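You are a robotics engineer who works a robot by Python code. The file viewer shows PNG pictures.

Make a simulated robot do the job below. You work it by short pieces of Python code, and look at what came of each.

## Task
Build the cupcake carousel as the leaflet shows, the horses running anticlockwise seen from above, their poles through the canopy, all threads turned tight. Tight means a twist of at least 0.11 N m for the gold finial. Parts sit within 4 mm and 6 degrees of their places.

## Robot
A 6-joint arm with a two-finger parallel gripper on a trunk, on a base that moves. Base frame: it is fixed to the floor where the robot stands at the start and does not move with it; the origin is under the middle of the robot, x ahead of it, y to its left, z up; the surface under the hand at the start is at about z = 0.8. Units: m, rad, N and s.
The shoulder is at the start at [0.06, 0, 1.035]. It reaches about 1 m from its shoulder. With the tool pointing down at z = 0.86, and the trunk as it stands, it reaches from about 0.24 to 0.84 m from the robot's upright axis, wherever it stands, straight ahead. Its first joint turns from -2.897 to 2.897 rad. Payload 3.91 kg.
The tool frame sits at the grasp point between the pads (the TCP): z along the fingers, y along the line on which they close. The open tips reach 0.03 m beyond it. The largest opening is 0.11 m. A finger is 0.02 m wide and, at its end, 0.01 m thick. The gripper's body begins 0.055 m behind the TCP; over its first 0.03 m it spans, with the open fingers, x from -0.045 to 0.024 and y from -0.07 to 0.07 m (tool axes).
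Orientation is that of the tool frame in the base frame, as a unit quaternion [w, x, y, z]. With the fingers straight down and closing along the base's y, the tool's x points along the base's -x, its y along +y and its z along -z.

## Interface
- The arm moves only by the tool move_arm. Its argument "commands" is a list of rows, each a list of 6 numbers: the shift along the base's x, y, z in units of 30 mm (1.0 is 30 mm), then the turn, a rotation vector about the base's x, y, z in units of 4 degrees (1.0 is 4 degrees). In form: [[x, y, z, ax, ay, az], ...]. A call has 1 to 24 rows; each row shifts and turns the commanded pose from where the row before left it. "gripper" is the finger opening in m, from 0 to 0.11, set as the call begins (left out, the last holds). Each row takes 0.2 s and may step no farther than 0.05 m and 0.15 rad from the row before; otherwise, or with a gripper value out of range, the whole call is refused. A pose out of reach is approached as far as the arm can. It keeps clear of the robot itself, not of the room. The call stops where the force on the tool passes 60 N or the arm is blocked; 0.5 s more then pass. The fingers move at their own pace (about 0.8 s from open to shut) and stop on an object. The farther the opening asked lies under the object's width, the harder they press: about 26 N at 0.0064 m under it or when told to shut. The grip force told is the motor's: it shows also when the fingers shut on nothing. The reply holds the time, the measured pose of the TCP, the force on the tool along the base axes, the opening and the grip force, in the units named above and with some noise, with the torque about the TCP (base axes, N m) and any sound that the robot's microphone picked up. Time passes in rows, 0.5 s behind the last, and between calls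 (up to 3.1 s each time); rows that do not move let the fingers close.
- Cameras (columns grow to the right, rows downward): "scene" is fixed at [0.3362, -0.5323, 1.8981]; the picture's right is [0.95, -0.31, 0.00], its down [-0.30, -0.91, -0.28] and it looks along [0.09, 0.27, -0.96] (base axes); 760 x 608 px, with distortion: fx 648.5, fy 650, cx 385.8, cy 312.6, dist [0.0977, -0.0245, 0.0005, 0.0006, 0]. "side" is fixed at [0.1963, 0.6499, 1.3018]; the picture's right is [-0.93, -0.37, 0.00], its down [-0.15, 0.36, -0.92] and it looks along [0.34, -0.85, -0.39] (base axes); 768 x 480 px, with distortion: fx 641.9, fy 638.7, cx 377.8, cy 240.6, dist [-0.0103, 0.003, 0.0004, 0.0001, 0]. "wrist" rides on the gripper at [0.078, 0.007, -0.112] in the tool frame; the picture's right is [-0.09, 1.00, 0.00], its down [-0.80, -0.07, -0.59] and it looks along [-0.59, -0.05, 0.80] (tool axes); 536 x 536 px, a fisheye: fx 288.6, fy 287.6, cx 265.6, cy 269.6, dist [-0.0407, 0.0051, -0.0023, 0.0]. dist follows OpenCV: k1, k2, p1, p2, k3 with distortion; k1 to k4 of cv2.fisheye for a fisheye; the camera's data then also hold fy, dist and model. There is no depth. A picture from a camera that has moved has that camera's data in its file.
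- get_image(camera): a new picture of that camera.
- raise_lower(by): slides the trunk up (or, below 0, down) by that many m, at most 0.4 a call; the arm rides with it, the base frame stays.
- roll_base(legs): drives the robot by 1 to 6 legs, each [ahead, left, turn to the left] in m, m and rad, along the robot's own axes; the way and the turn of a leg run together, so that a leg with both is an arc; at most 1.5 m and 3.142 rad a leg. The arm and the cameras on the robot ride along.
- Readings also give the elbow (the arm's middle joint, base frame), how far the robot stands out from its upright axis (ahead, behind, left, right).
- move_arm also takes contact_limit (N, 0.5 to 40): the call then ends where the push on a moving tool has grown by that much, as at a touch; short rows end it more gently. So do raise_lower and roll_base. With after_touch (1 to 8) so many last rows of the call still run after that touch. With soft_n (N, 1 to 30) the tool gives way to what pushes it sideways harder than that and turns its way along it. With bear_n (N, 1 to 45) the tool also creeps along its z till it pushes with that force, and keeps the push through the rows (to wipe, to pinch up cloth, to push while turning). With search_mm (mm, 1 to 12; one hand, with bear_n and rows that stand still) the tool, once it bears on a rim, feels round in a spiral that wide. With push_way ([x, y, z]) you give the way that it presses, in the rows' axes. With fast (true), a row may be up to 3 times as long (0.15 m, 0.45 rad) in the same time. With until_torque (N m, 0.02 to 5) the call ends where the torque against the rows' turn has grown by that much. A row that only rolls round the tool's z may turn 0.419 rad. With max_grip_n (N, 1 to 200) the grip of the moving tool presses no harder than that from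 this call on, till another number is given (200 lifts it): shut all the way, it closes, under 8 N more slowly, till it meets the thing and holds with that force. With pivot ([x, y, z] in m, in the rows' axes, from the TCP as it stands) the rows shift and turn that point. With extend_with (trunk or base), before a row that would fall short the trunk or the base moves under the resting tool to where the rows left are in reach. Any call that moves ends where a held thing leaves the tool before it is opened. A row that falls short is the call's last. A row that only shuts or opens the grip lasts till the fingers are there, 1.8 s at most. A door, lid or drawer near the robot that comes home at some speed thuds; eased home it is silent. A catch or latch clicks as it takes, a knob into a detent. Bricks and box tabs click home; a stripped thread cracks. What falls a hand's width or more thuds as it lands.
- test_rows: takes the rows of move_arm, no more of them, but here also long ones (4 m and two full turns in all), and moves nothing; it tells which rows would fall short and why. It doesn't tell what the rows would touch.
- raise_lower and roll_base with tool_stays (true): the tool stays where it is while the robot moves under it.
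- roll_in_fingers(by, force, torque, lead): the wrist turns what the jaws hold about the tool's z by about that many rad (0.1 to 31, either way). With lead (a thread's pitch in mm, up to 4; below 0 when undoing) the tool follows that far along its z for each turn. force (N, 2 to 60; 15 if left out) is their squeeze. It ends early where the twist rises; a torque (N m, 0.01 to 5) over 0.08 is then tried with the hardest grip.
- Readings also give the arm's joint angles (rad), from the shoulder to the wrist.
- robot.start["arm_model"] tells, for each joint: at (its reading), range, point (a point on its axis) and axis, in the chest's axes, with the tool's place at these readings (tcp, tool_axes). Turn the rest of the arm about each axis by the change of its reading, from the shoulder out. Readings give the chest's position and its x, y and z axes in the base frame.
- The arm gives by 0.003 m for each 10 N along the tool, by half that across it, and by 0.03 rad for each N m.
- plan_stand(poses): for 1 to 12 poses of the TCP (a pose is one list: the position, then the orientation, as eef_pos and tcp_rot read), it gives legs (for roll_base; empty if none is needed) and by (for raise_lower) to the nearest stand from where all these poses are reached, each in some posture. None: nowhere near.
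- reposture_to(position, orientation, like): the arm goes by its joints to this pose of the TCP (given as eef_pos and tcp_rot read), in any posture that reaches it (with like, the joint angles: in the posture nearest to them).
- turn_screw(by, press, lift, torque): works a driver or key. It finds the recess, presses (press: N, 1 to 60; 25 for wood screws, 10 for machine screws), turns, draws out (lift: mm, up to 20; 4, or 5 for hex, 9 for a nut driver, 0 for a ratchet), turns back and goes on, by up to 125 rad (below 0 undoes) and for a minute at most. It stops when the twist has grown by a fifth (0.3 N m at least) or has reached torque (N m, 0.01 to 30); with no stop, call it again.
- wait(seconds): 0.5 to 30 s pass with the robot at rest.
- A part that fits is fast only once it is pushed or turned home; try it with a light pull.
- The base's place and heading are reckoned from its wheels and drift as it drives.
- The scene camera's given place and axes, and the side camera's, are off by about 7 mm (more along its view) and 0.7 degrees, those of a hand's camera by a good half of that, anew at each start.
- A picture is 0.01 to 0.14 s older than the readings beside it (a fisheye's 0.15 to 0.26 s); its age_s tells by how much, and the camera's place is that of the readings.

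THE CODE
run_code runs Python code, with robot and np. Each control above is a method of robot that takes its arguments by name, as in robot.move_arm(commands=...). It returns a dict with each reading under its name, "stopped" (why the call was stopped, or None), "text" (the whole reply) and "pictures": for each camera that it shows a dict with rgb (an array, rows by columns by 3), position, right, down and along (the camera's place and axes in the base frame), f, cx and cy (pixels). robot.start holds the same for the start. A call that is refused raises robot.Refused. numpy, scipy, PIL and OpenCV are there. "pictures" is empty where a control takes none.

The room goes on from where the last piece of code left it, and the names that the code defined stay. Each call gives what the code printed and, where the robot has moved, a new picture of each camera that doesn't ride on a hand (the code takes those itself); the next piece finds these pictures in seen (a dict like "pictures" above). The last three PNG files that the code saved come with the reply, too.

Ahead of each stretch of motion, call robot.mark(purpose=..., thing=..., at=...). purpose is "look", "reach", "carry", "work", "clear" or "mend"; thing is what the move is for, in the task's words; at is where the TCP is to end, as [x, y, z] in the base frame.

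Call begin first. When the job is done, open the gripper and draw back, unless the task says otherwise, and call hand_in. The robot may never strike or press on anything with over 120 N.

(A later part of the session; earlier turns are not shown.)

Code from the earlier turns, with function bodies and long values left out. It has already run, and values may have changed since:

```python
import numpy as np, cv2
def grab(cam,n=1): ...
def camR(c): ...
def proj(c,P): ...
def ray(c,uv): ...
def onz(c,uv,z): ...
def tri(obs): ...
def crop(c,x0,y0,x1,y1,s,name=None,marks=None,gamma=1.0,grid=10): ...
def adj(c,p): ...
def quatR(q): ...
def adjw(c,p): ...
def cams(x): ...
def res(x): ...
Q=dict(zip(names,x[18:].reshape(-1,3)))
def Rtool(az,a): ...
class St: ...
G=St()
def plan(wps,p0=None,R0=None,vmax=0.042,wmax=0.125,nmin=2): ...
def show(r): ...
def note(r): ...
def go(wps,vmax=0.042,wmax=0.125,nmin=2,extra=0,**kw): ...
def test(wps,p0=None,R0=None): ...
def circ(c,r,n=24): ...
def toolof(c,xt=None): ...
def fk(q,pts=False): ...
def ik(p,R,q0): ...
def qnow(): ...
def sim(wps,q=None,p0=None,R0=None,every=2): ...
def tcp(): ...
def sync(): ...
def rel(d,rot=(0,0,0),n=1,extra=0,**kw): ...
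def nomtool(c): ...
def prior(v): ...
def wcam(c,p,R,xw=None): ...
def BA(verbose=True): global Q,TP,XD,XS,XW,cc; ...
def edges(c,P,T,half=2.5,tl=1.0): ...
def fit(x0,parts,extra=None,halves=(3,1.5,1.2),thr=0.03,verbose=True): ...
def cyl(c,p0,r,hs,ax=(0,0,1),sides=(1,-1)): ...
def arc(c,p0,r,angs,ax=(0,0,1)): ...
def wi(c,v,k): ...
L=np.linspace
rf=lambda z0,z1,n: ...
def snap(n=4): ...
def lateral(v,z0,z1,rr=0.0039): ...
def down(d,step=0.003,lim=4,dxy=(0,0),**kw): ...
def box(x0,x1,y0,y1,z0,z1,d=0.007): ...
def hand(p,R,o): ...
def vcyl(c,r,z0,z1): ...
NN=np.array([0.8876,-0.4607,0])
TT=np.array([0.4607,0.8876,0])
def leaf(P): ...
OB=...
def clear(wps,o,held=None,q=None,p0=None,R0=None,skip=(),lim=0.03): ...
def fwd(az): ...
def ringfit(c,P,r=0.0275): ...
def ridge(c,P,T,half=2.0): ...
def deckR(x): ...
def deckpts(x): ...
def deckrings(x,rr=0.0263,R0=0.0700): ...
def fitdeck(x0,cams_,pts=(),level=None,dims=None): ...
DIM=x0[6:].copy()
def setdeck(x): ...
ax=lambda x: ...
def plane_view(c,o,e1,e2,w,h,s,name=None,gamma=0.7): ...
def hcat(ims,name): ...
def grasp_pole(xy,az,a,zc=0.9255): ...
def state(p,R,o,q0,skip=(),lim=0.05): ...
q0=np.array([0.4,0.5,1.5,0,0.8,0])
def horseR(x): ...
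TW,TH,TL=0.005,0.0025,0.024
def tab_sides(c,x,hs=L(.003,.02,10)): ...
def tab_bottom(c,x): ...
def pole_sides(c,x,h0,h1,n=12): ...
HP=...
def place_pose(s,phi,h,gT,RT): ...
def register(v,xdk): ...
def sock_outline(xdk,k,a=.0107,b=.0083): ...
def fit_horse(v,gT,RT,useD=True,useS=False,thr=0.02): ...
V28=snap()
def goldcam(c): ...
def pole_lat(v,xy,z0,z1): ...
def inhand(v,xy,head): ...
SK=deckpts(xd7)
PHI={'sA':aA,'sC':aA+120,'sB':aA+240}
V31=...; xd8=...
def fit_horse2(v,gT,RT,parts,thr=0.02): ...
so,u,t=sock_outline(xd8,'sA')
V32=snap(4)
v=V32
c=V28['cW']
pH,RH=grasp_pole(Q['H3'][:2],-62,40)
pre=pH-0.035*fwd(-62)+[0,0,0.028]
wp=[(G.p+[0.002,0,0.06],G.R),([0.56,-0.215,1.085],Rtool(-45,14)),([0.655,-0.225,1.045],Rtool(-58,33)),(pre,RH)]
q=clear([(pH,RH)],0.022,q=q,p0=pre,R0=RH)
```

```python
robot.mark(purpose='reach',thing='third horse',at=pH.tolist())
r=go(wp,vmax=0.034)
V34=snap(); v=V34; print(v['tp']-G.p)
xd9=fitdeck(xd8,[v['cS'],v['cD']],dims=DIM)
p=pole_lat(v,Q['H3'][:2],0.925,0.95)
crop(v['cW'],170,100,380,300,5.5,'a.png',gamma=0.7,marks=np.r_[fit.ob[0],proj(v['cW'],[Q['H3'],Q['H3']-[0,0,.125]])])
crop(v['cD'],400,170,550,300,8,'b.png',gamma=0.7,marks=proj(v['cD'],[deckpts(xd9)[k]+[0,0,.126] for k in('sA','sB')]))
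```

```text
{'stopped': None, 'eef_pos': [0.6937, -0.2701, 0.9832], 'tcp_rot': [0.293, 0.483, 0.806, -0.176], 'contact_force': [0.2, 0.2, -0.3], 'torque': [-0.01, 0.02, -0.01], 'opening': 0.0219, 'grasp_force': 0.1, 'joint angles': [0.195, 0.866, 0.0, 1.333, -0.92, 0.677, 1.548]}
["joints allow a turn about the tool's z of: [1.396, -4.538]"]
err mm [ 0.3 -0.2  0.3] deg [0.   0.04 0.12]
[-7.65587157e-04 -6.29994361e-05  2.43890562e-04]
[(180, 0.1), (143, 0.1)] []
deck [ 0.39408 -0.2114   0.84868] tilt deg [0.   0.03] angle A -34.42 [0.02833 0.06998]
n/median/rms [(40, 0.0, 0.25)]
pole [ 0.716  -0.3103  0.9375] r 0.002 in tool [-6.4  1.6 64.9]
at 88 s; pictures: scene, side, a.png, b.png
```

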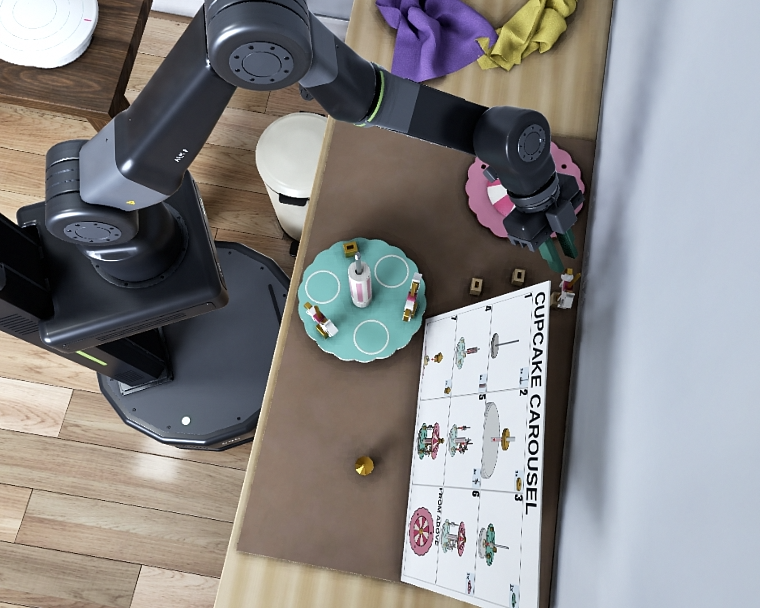

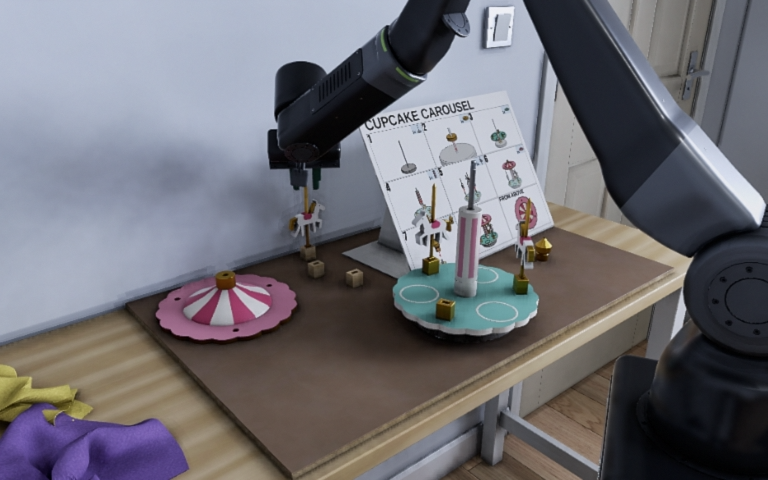

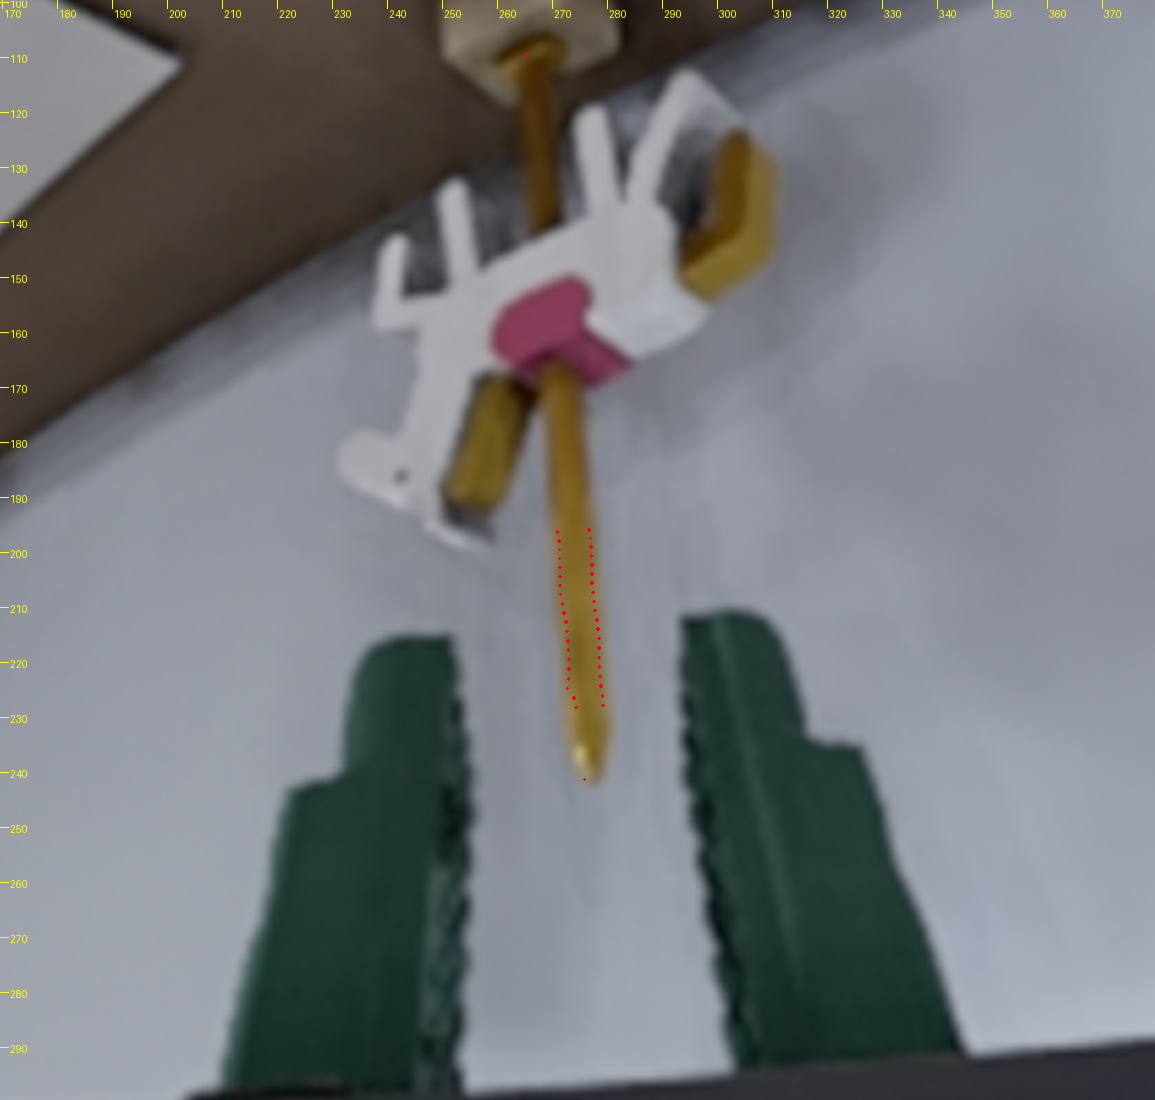

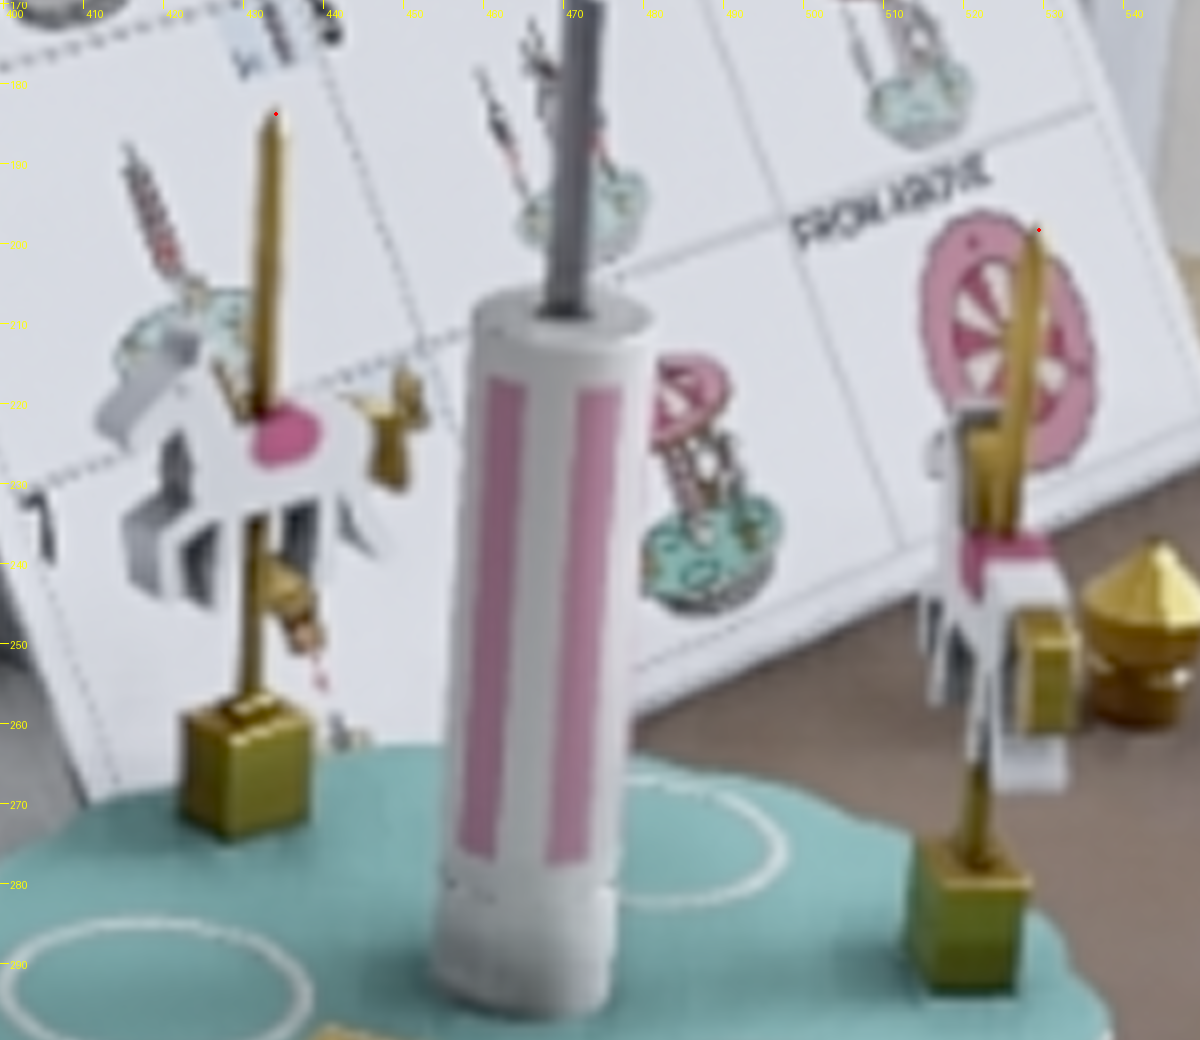

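```python
pH2=pH+0.0014*RH[:,1]
r=go([(pH2,RH)],vmax=0.014)
V35=snap(); v=V35
p=pole_lat(v,Q['H3'][:2],0.915,0.945)
crop(v['cW'],190,100,360,300,6,'a.png',gamma=0.7,marks=fit.ob[0])
crop(v['cS'],490,190,610,320,8,'b.png',gamma=0.7)
```

```text
{'stopped': None, 'eef_pos': [0.7099, -0.2985, 0.9544], 'tcp_rot': [0.293, 0.483, 0.806, -0.176], 'contact_force': [-0.2, -0.6, 1.3], 'torque': [-0.03, 0.0, 0.01], 'opening': 0.0219, 'grasp_force': 0.2, 'joint angles': [0.237, 0.953, 0.0, 1.248, -0.92, 0.648, 1.517]}
["joints allow a turn about the tool's z of: [1.396, -4.538]"]
err mm [-1.2  1.7 -0.5] deg [0.   0.04 0.12]
n/median/rms [(40, 0.0, 0.25)]
pole [ 0.7164 -0.3101  0.93  ] r 0.0022 in tool [ 5.9  0.2 26.7]
at 89 s; pictures: scene, side, a.png, b.png
```

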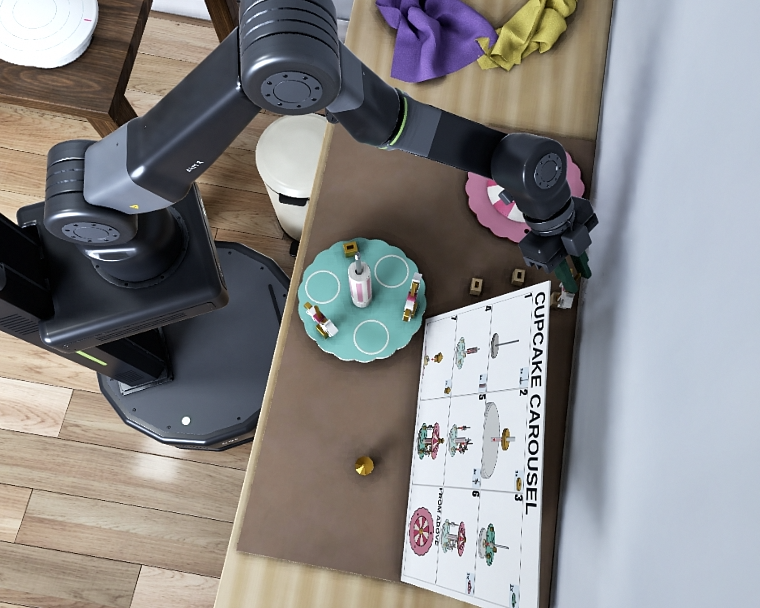

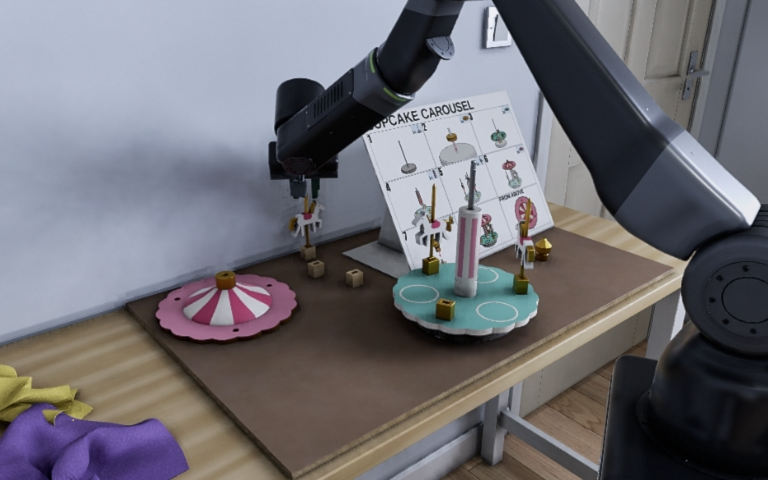

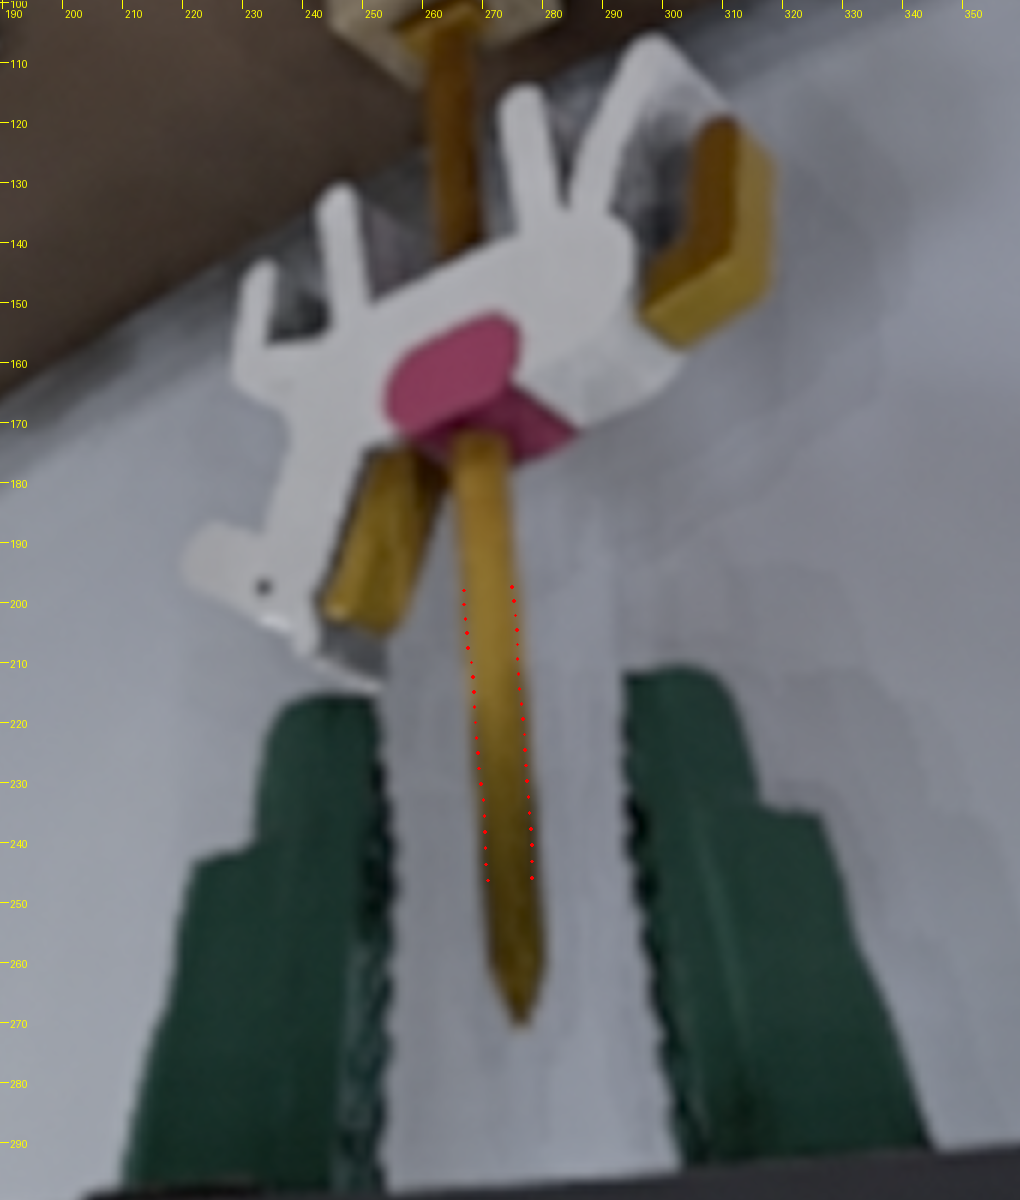

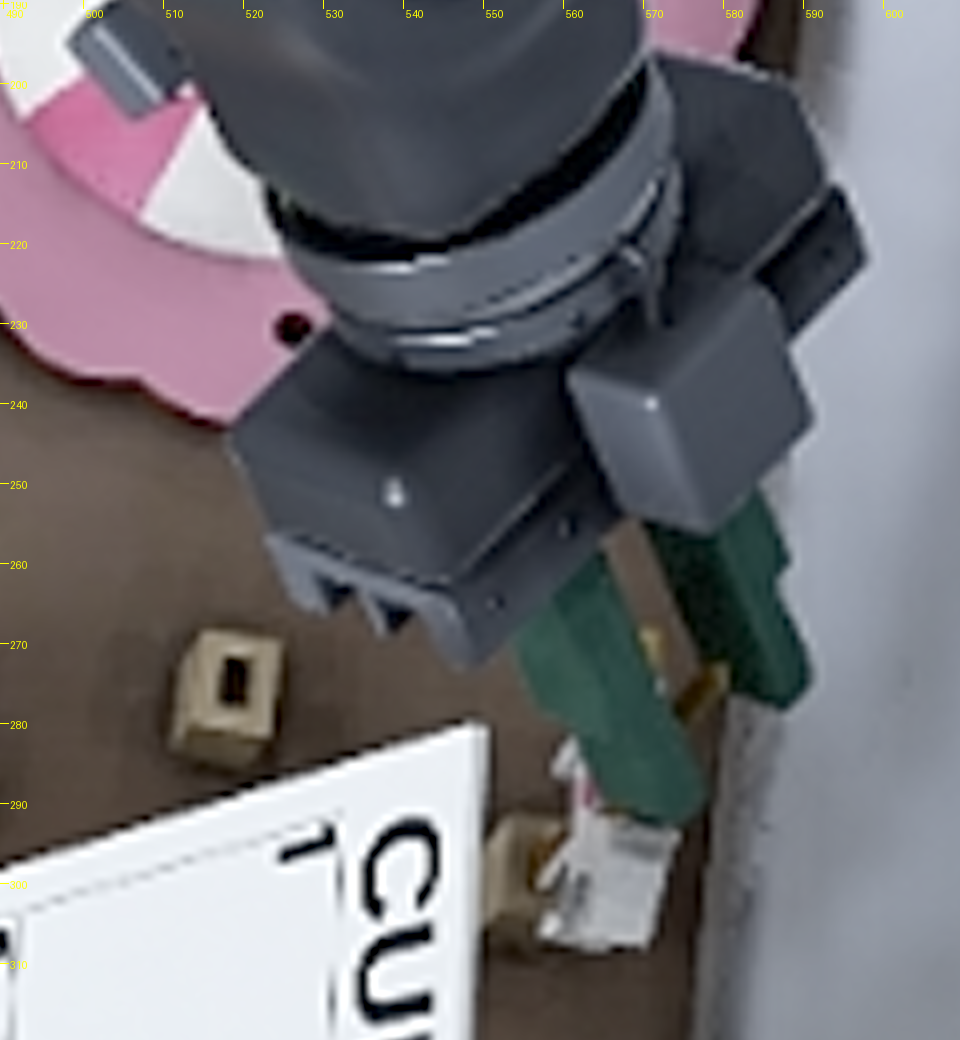

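```python
r=rel([0,0,0],gripper=0.0)
V36=snap(3); v=V36
gT,RT=inhand(v,Q['H3'][:2]+[0.0008,0.0004],-117.4); print(gT)
SK=deckpts(xd9); aA=np.degrees(xd9[5]); PHI={'sA':aA,'sC':aA+120,'sB':aA+240}
pA,RA=place_pose(SK['sC'],PHI['sC'],0.009,gT,RT); pA=pA-np.array([-0.0008,0.0005,0.0])
p1=G.p+[0,0,0.036]
wp=[(p1+[-0.03,0.05,0.025],Rtool(-66,40)),([0.55,-0.14,1.045],Rtool(-98,40)),(pA+[0.018,0.006,0.013],Rtool(-127,40)),(pA,RA)]
q=clear(wp,0.006,held=HP@RT.T+gT,skip=('H3','H3b'),p0=p1)
rows=plan([(p1,G.R)],vmax=0.009)[0][:-1]; rows[-1][2]+=0.036/0.03-sum(a[2] for a in rows)
rows+=plan(wp,p0=p1,vmax=0.034)[0]; print(len(rows))
print(robot.test_rows(commands=rows)['text'])
```

```text
{'stopped': None, 'eef_pos': [0.711, -0.2989, 0.9554], 'tcp_rot': [0.292, 0.483, 0.806, -0.176], 'contact_force': [-0.3, 0.8, -0.1], 'torque': [-0.01, -0.02, 0.01], 'opening': 0.0046, 'grasp_force': 25.8, 'joint angles': [0.237, 0.953, 0.0, 1.25, -0.92, 0.646, 1.517]}
['mean force: [0.26, -0.02, -0.04]', "joints allow a turn about the tool's z of: [1.396, -4.538]"]
[0.08425002 0.         0.12046178]
rows 13 / 37 near: {'hand-leaf': (22, 0), 'hand-wall': (17, 0), 'held-wall': (29, 0), 'held-sC': (9, 36)}
 q min [-0.12  0.51  1.21 -0.87  0.7   1.42  0.  ] max [ 0.23  0.91  1.76 -0.48  1.46  2.56  0.  ] end [-0.1   0.51  1.76 -0.48  1.42  2.56]
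19
every row is in reach
at 90 s; pictures: scene, side
```

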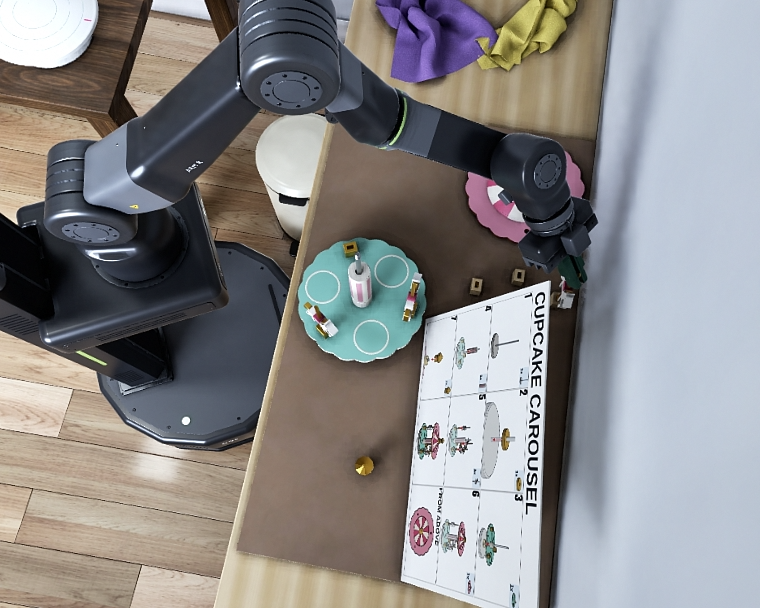

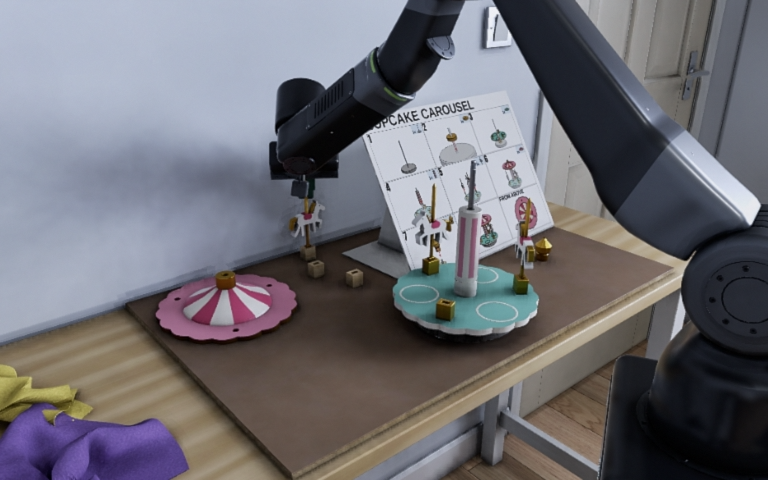

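```python
robot.mark(purpose='carry',thing='third horse',at=(pA-[0,0,0.033]).tolist())
r=robot.move_arm(commands=rows); note(r); G.p=pA; G.R=RA
V37=snap(6); v=V37
xd10=fitdeck(xd9,[v['cS'],v['cD']],dims=DIM,level=0.002)
crop(v['cW'],215,60,325,180,9,'a.png',gamma=0.6)
crop(v['cD'],415,195,485,325,8,'b.png',gamma=0.6)
crop(v['cS'],315,195,385,275,11,'c.png',gamma=0.6)
```

```text
{'stopped': None, 'eef_pos': [0.4088, -0.1153, 1.0293], 'tcp_rot': [0.146, 0.847, 0.408, -0.309], 'contact_force': [-0.2, -0.3, 0.4], 'torque': [-0.01, -0.01, 0.01], 'opening': 0.0046, 'grasp_force': 26.0, 'joint angles': [-0.105, 0.508, 0.0, 1.77, -0.478, 1.419, 2.559]}
["joints allow a turn about the tool's z of: [0.349, -5.411]"]
[(180, 0.1), (146, 0.1)] []
deck [ 0.39409 -0.21139  0.84869] tilt deg [0.   0.02] angle A -34.41 [0.02833 0.06998]
at 94 s; pictures: scene, side, a.png, b.png, c.png
```

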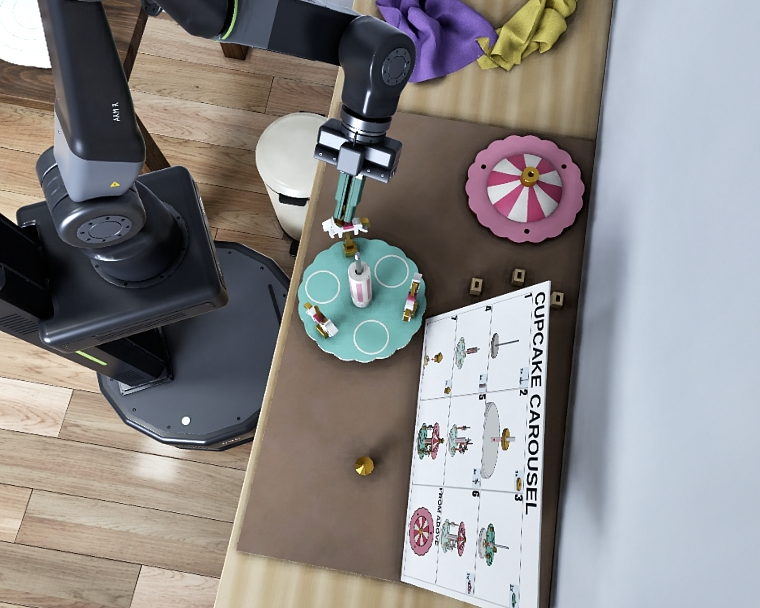

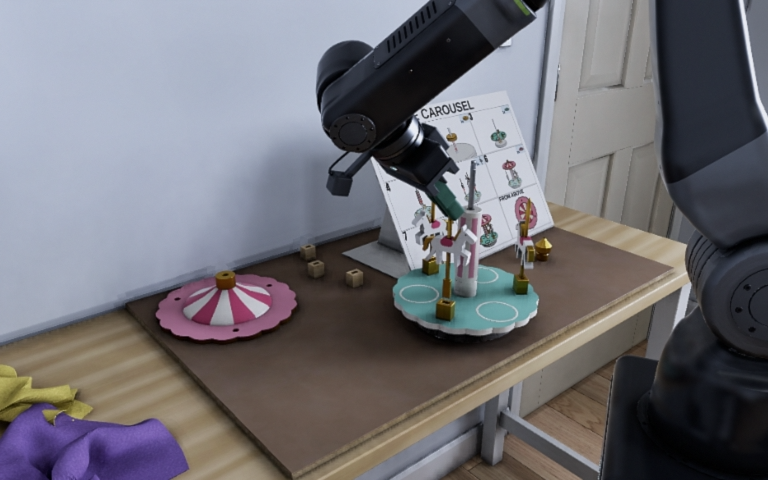

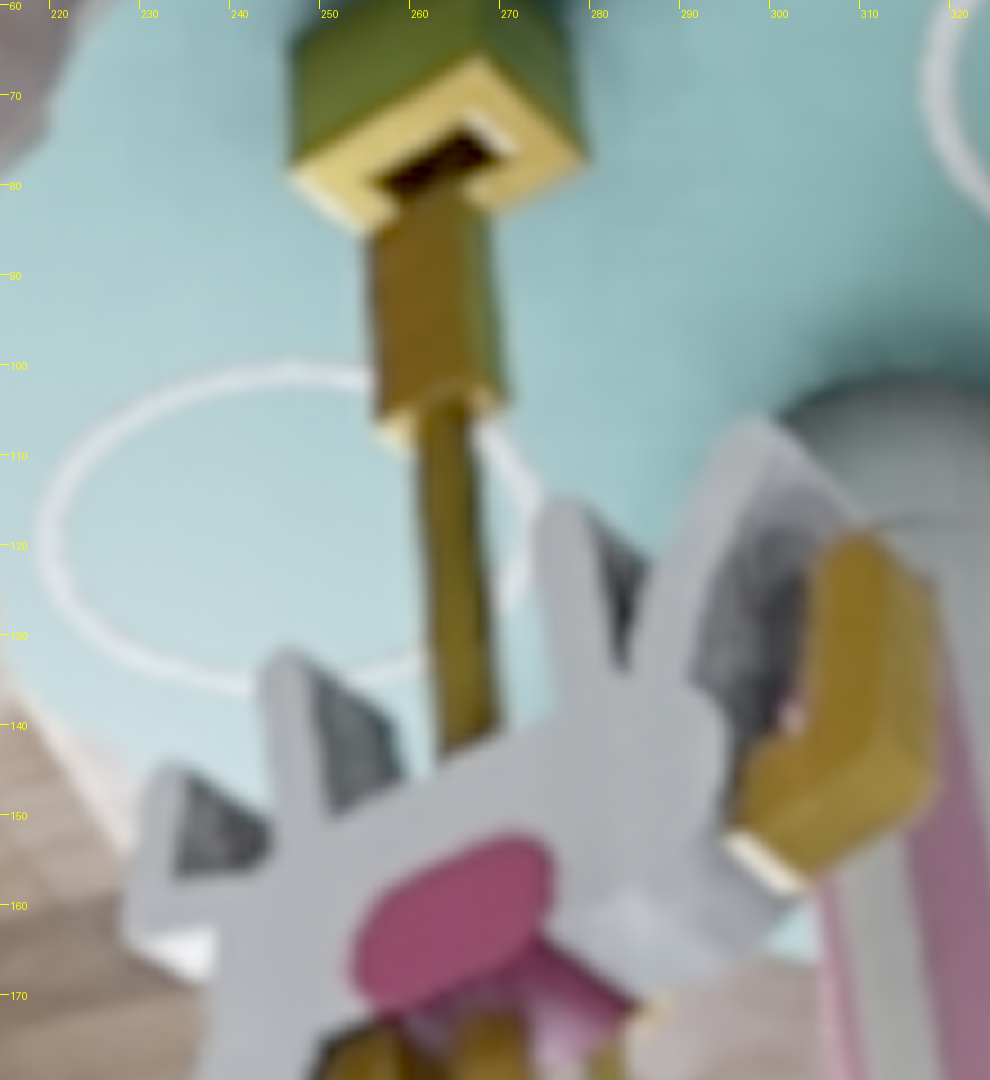

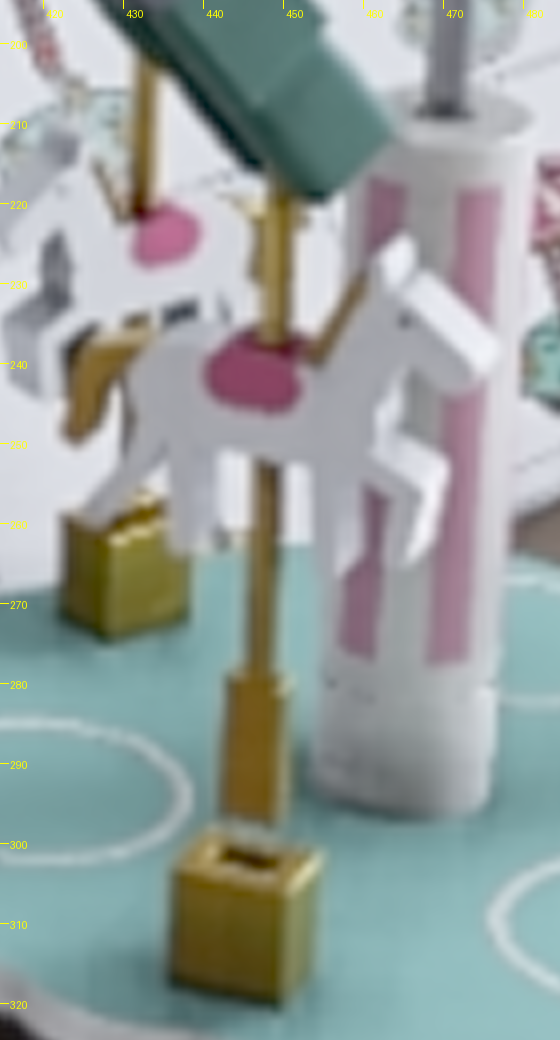

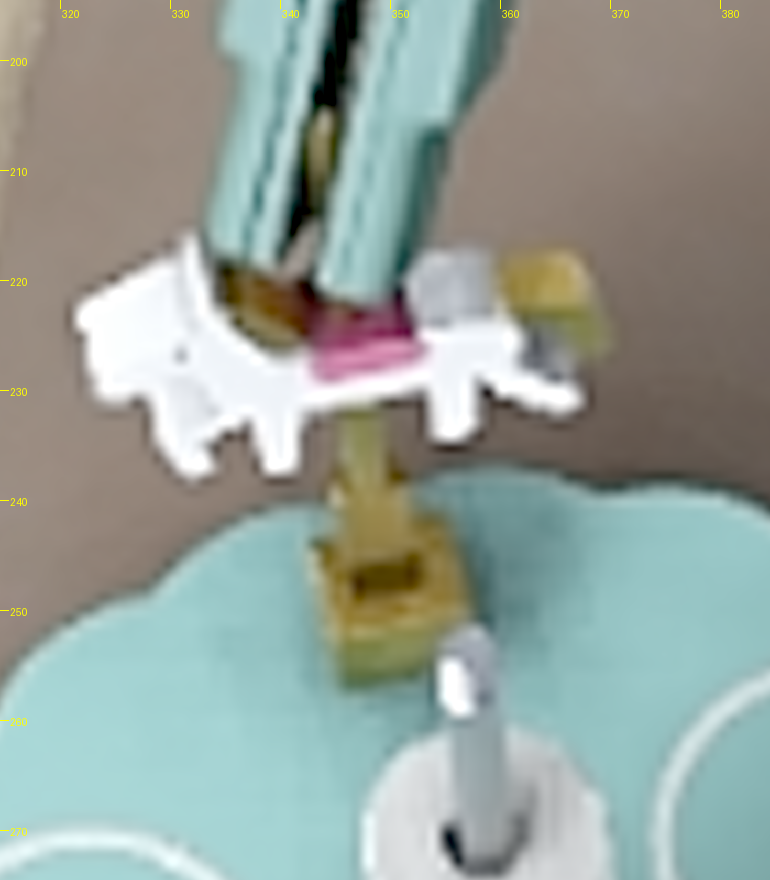

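```python
v=V37; register(v,xd10)
parts=[(v['cW'],lambda x,c:tab_sides(c,x,L(.005,.02,10))),(v['cW'],lambda x,c:tab_bottom(c,x)),(v['cW'],lambda x,c:pole_sides(c,x,.04,.06)),
(v['cD'],lambda x,c:tab_bottom(c,x)),(v['cD'],lambda x,c:tab_sides(c,x)),(v['cD'],lambda x,c:pole_sides(c,x,.028,.06,14)),(v['cS'],lambda x,c:tab_bottom(c,x))]
xh=fit_horse2(v,gT,RT,parts)
so,u,t=sock_outline(xd10,'sC'); d=deckpts(xd10)['sC']-xh[:3]; print('socket-tab: radial, tangential, z',d@u*1000,d@t*1000,d[2]*1000, 'yaw want',PHI['sC']+90)
tb=np.array([[a,b,0] for a in(-TW,TW) for b in(-TH,TH)])@horseR(xh).T+xh[:3]
hcat([crop(v['cW'],242,58,285,125,12,gamma=0.6,marks=np.concatenate(fit.ob[:3]+[proj(v['cW'],so)])),crop(v['cD'],430,255,460,322,12,gamma=0.6,marks=np.concatenate(fit.ob[3:6]+[proj(v['cD'],so)])),crop(v['cS'],338,228,362,260,20,gamma=0.6,marks=np.concatenate(fit.ob[6:]+[proj(v['cS'],so)]))],'a.png')
```

```text
register 132 med 0.1 [ 0.32  0.72 -1.14 -0.16 -0.79  0.42]
n/median/rms [(20, -0.15, 0.42), (7, 0.01, 0.22), (24, 0.0, 0.28), (7, 0.01, 0.09), (20, 0.31, 0.51), (28, -0.09, 0.17), (7, 0.19, 0.15)]
tab [ 0.4004 -0.1249  0.8816] [ 3.5000e-01 -1.3000e-01  1.7578e+02] moved [ 0.22 -0.22  0.41]
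socket-tab: radial, tangential, z -1.672654339140988 -0.3806699590683148 -8.845406032836568 yaw want 175.58447015453163
at 94 s; pictures: a.png
```

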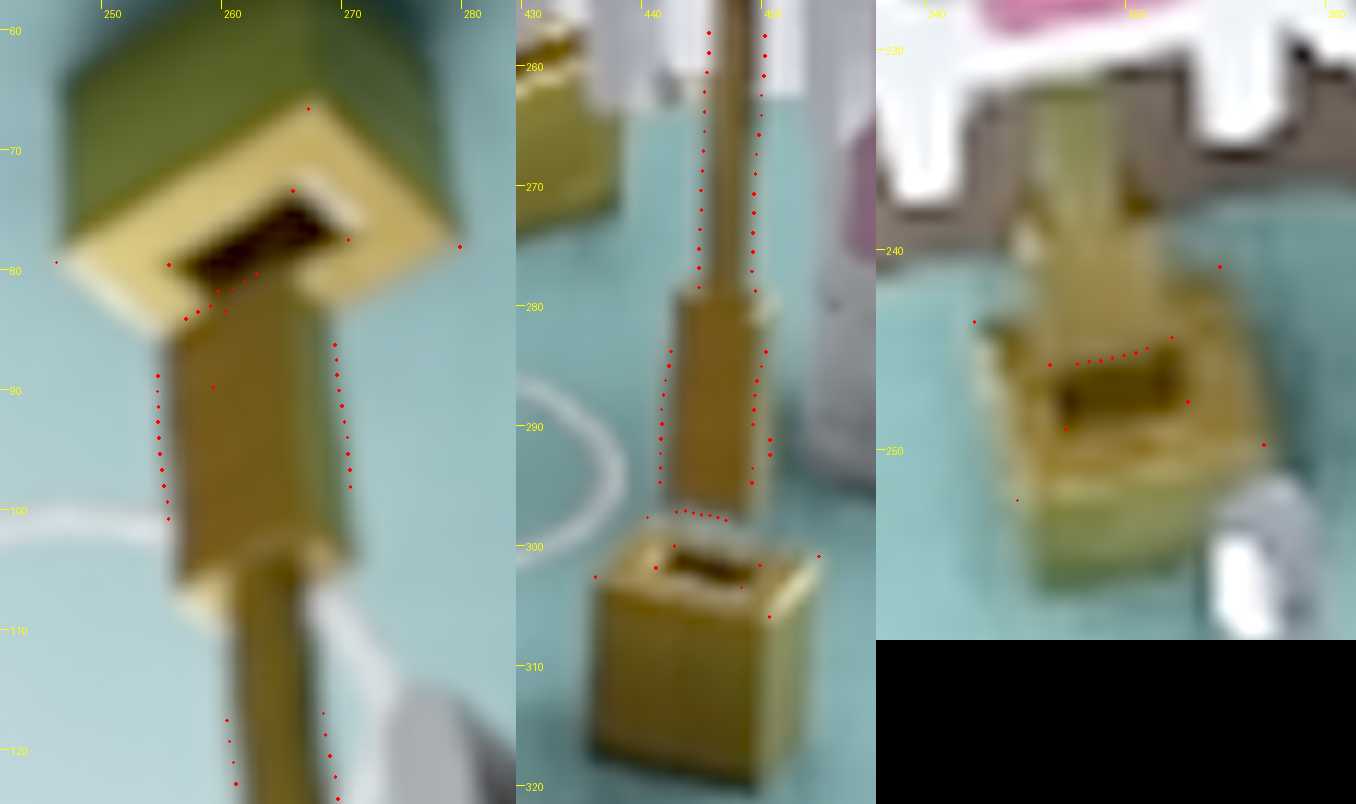

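```python
r=down(0.0338,0.003,3.5,dxy=(-0.0017*u-0.0003*t)[:2])
V38=snap(4); v=V38; print('sank',prior(V37)[0][2]-v['tp'][2])
xd11=fitdeck(xd10,[v['cS'],v['cD']],dims=DIM)
hcat([crop(v['cW'],230,70,305,150,10,gamma=0.6),crop(v['cD'],420,235,480,325,9,gamma=0.6)],'a.png')
```

```text
{'stopped': "stopped in row 5: the force on the tool changed by as much as was asked; the commanded pose now lies on the row's line, as far along as the tool got", 'eef_pos': [0.4081, -0.1174, 1.0203], 'tcp_rot': [0.146, 0.846, 0.409, -0.309], 'contact_force': [0.0, 0.4, -0.5], 'torque': [0.0, -0.03, 0.0], 'opening': 0.0046, 'grasp_force': 26.0, 'joint angles': [-0.098, 0.524, 0.0, 1.778, -0.485, 1.395, 2.564]}
["joints allow a turn about the tool's z of: [0.349, -5.585]", "stopped in row 5: the force on the tool changed by as much as was asked; the commanded pose now lies on the row's line, as far along as the tool got"]
sank 0.008559297072012306
[(180, 0.1), (148, 0.1)] []
deck [ 0.39408 -0.21235  0.84869] tilt deg [0.02 0.02] angle A -34.6 [0.02833 0.06998]
at 96 s; pictures: scene, side, a.png
```

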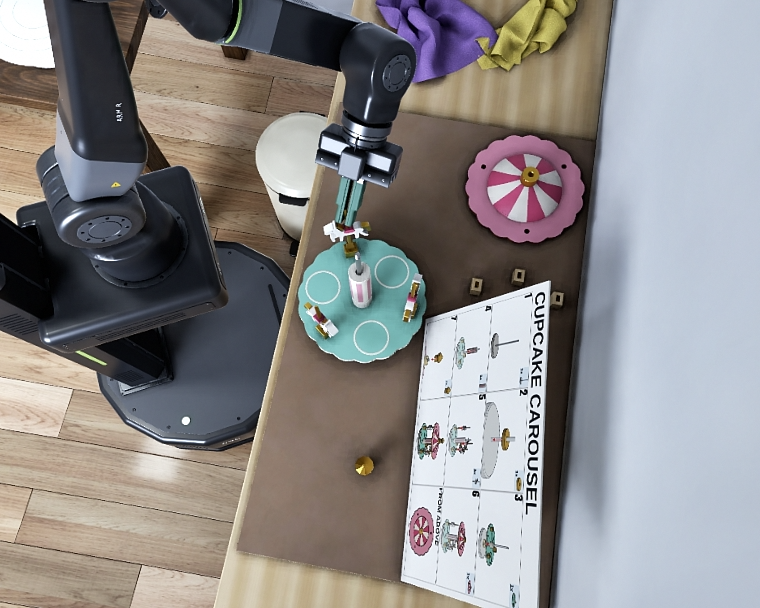

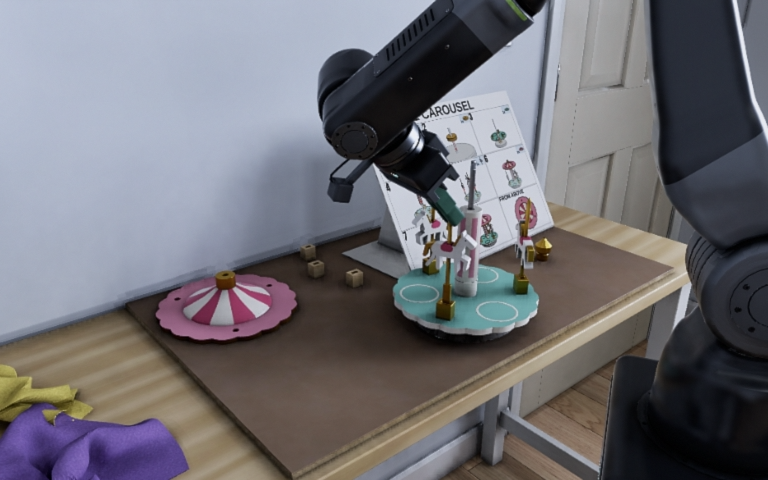

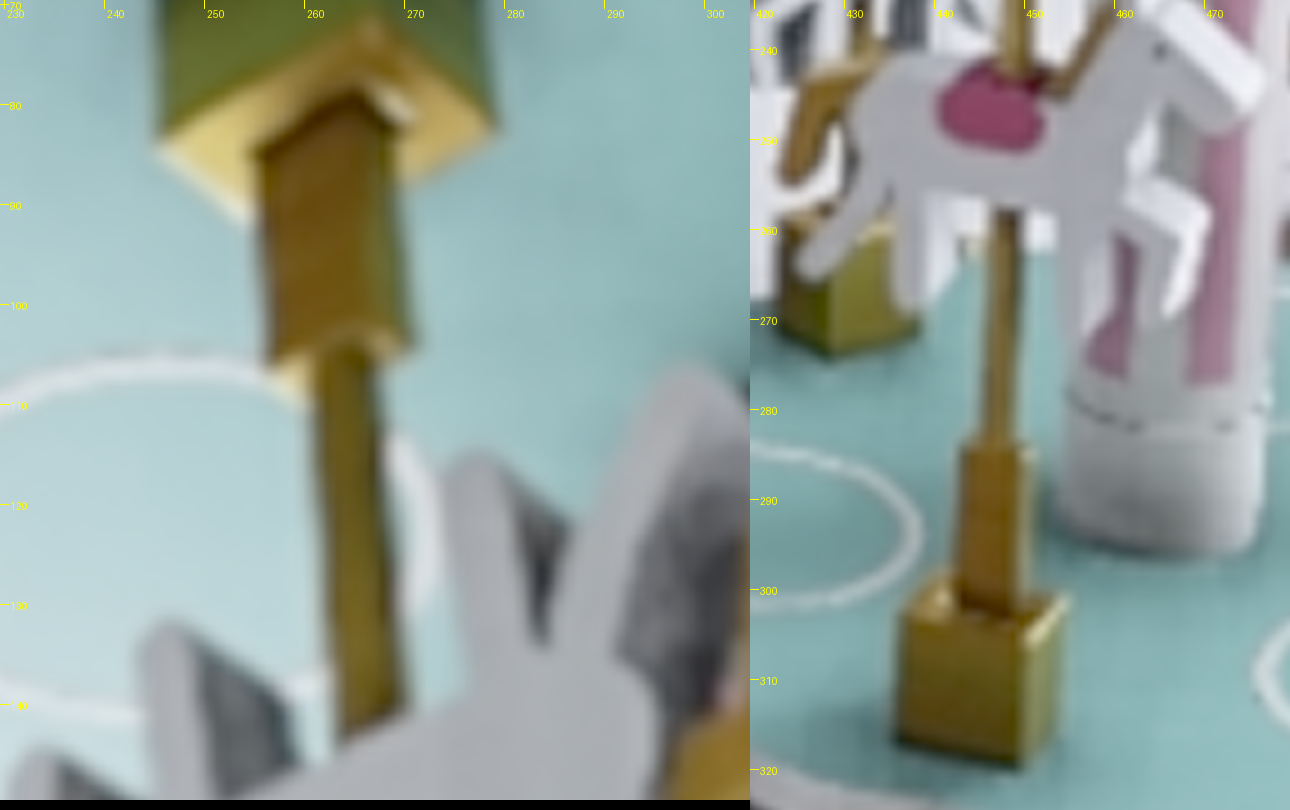

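```python
gT3=V37['tR'].T@(xh[:3]-V37['tp']); RT3=V37['tR'].T@horseR(xh)
v=V38=snap(8); xd11=fitdeck(xd11,[v['cS'],v['cD']],dims=DIM); register(v,xd11)
parts=[(v['cW'],lambda x,c:tab_sides(c,x,L(.012,.021,10))),(v['cW'],lambda x,c:pole_sides(c,x,.04,.06)),
(v['cD'],lambda x,c:tab_sides(c,x,L(.008,.02,10))),(v['cD'],lambda x,c:pole_sides(c,x,.028,.06,14))]
xh2=fit_horse2(v,gT3,RT3,parts)
so,u,t=sock_outline(xd11,'sC'); d=deckpts(xd11)['sC']-xh2[:3]; print('socket-tab: radial, tangential, z',d@u*1000,d@t*1000,d[2]*1000)
d=deckpts(xd11)['sC']-(v['tp']+v['tR']@gT3); print('by in-hand pose',d@u*1000,d@t*1000,d[2]*1000)
tb=np.array([[a,b,0] for a in(-TW,TW) for b in(-TH,TH)])@horseR(xh2).T+xh2[:3]
hcat([crop(v['cW'],242,65,285,115,16,gamma=0.6,marks=np.concatenate([proj(v['cW'],so)])),crop(v['cS'],338,228,362,260,25,gamma=0.6,marks=np.concatenate([proj(v['cS'],so)]))],'a.png')
```

```text
[(180, 0.09), (148, 0.1)] []
deck [ 0.39407 -0.21236  0.8487 ] tilt deg [0.03 0.01] angle A -34.6 [0.02833 0.06998]
register 126 med 0.08 [ 0.47  0.4  -1.15 -0.07 -3.85  0.2 ]
n/median/rms [(20, -0.04, 0.37), (24, 0.01, 0.28), (20, 0.26, 0.52), (27, -0.1, 0.2)]
tab [ 0.4009 -0.1271  0.873 ] [  0.95  -0.53 175.8 ] moved [0.14 0.34 0.  ]
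socket-tab: radial, tangential, z -0.5779219450920913 -0.021268291737971276 -0.20649242664827483
by in-hand pose -0.2313534965423308 -0.12980363645169846 -0.2041095503511059
at 96 s; pictures: a.png
```

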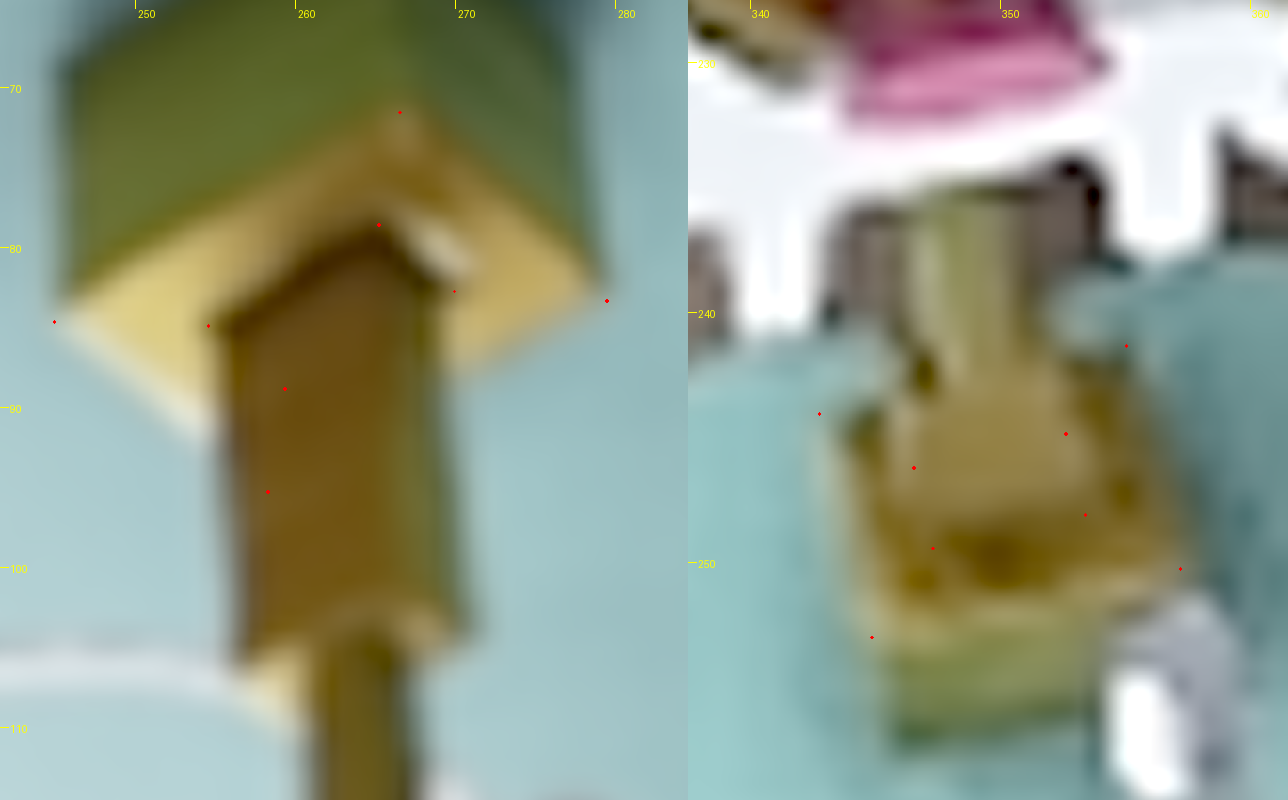

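```python
r=down(0.0245,0.002,3.5,dxy=(-0.0001*u)[:2])
V39=snap(4); v=V39; print('sank',prior(V37)[0][2]-v['tp'][2])
xd12=fitdeck(xd11,[v['cS'],v['cD']],dims=DIM)
hcat([crop(v['cW'],230,70,305,150,10,gamma=0.6),crop(v['cD'],420,235,480,325,9,gamma=0.6)],'a.png')
```

```text
{'stopped': None, 'eef_pos': [0.4085, -0.1189, 0.9946], 'tcp_rot': [0.148, 0.845, 0.409, -0.31], 'contact_force': [0.3, -0.2, 1.9], 'torque': [-0.04, -0.03, -0.01], 'opening': 0.0046, 'grasp_force': 26.0, 'joint angles': [-0.098, 0.569, 0.0, 1.801, -0.492, 1.335, 2.599]}
["joints allow a turn about the tool's z of: [0.349, -5.585]"]
sank 0.0335350615906046
[(180, 0.0), (147, 0.1)] []
deck [ 0.39405 -0.21239  0.84877] tilt deg [-0.29  0.04] angle A -34.35 [0.02833 0.06998]
at 99 s; pictures: scene, side, a.png
```

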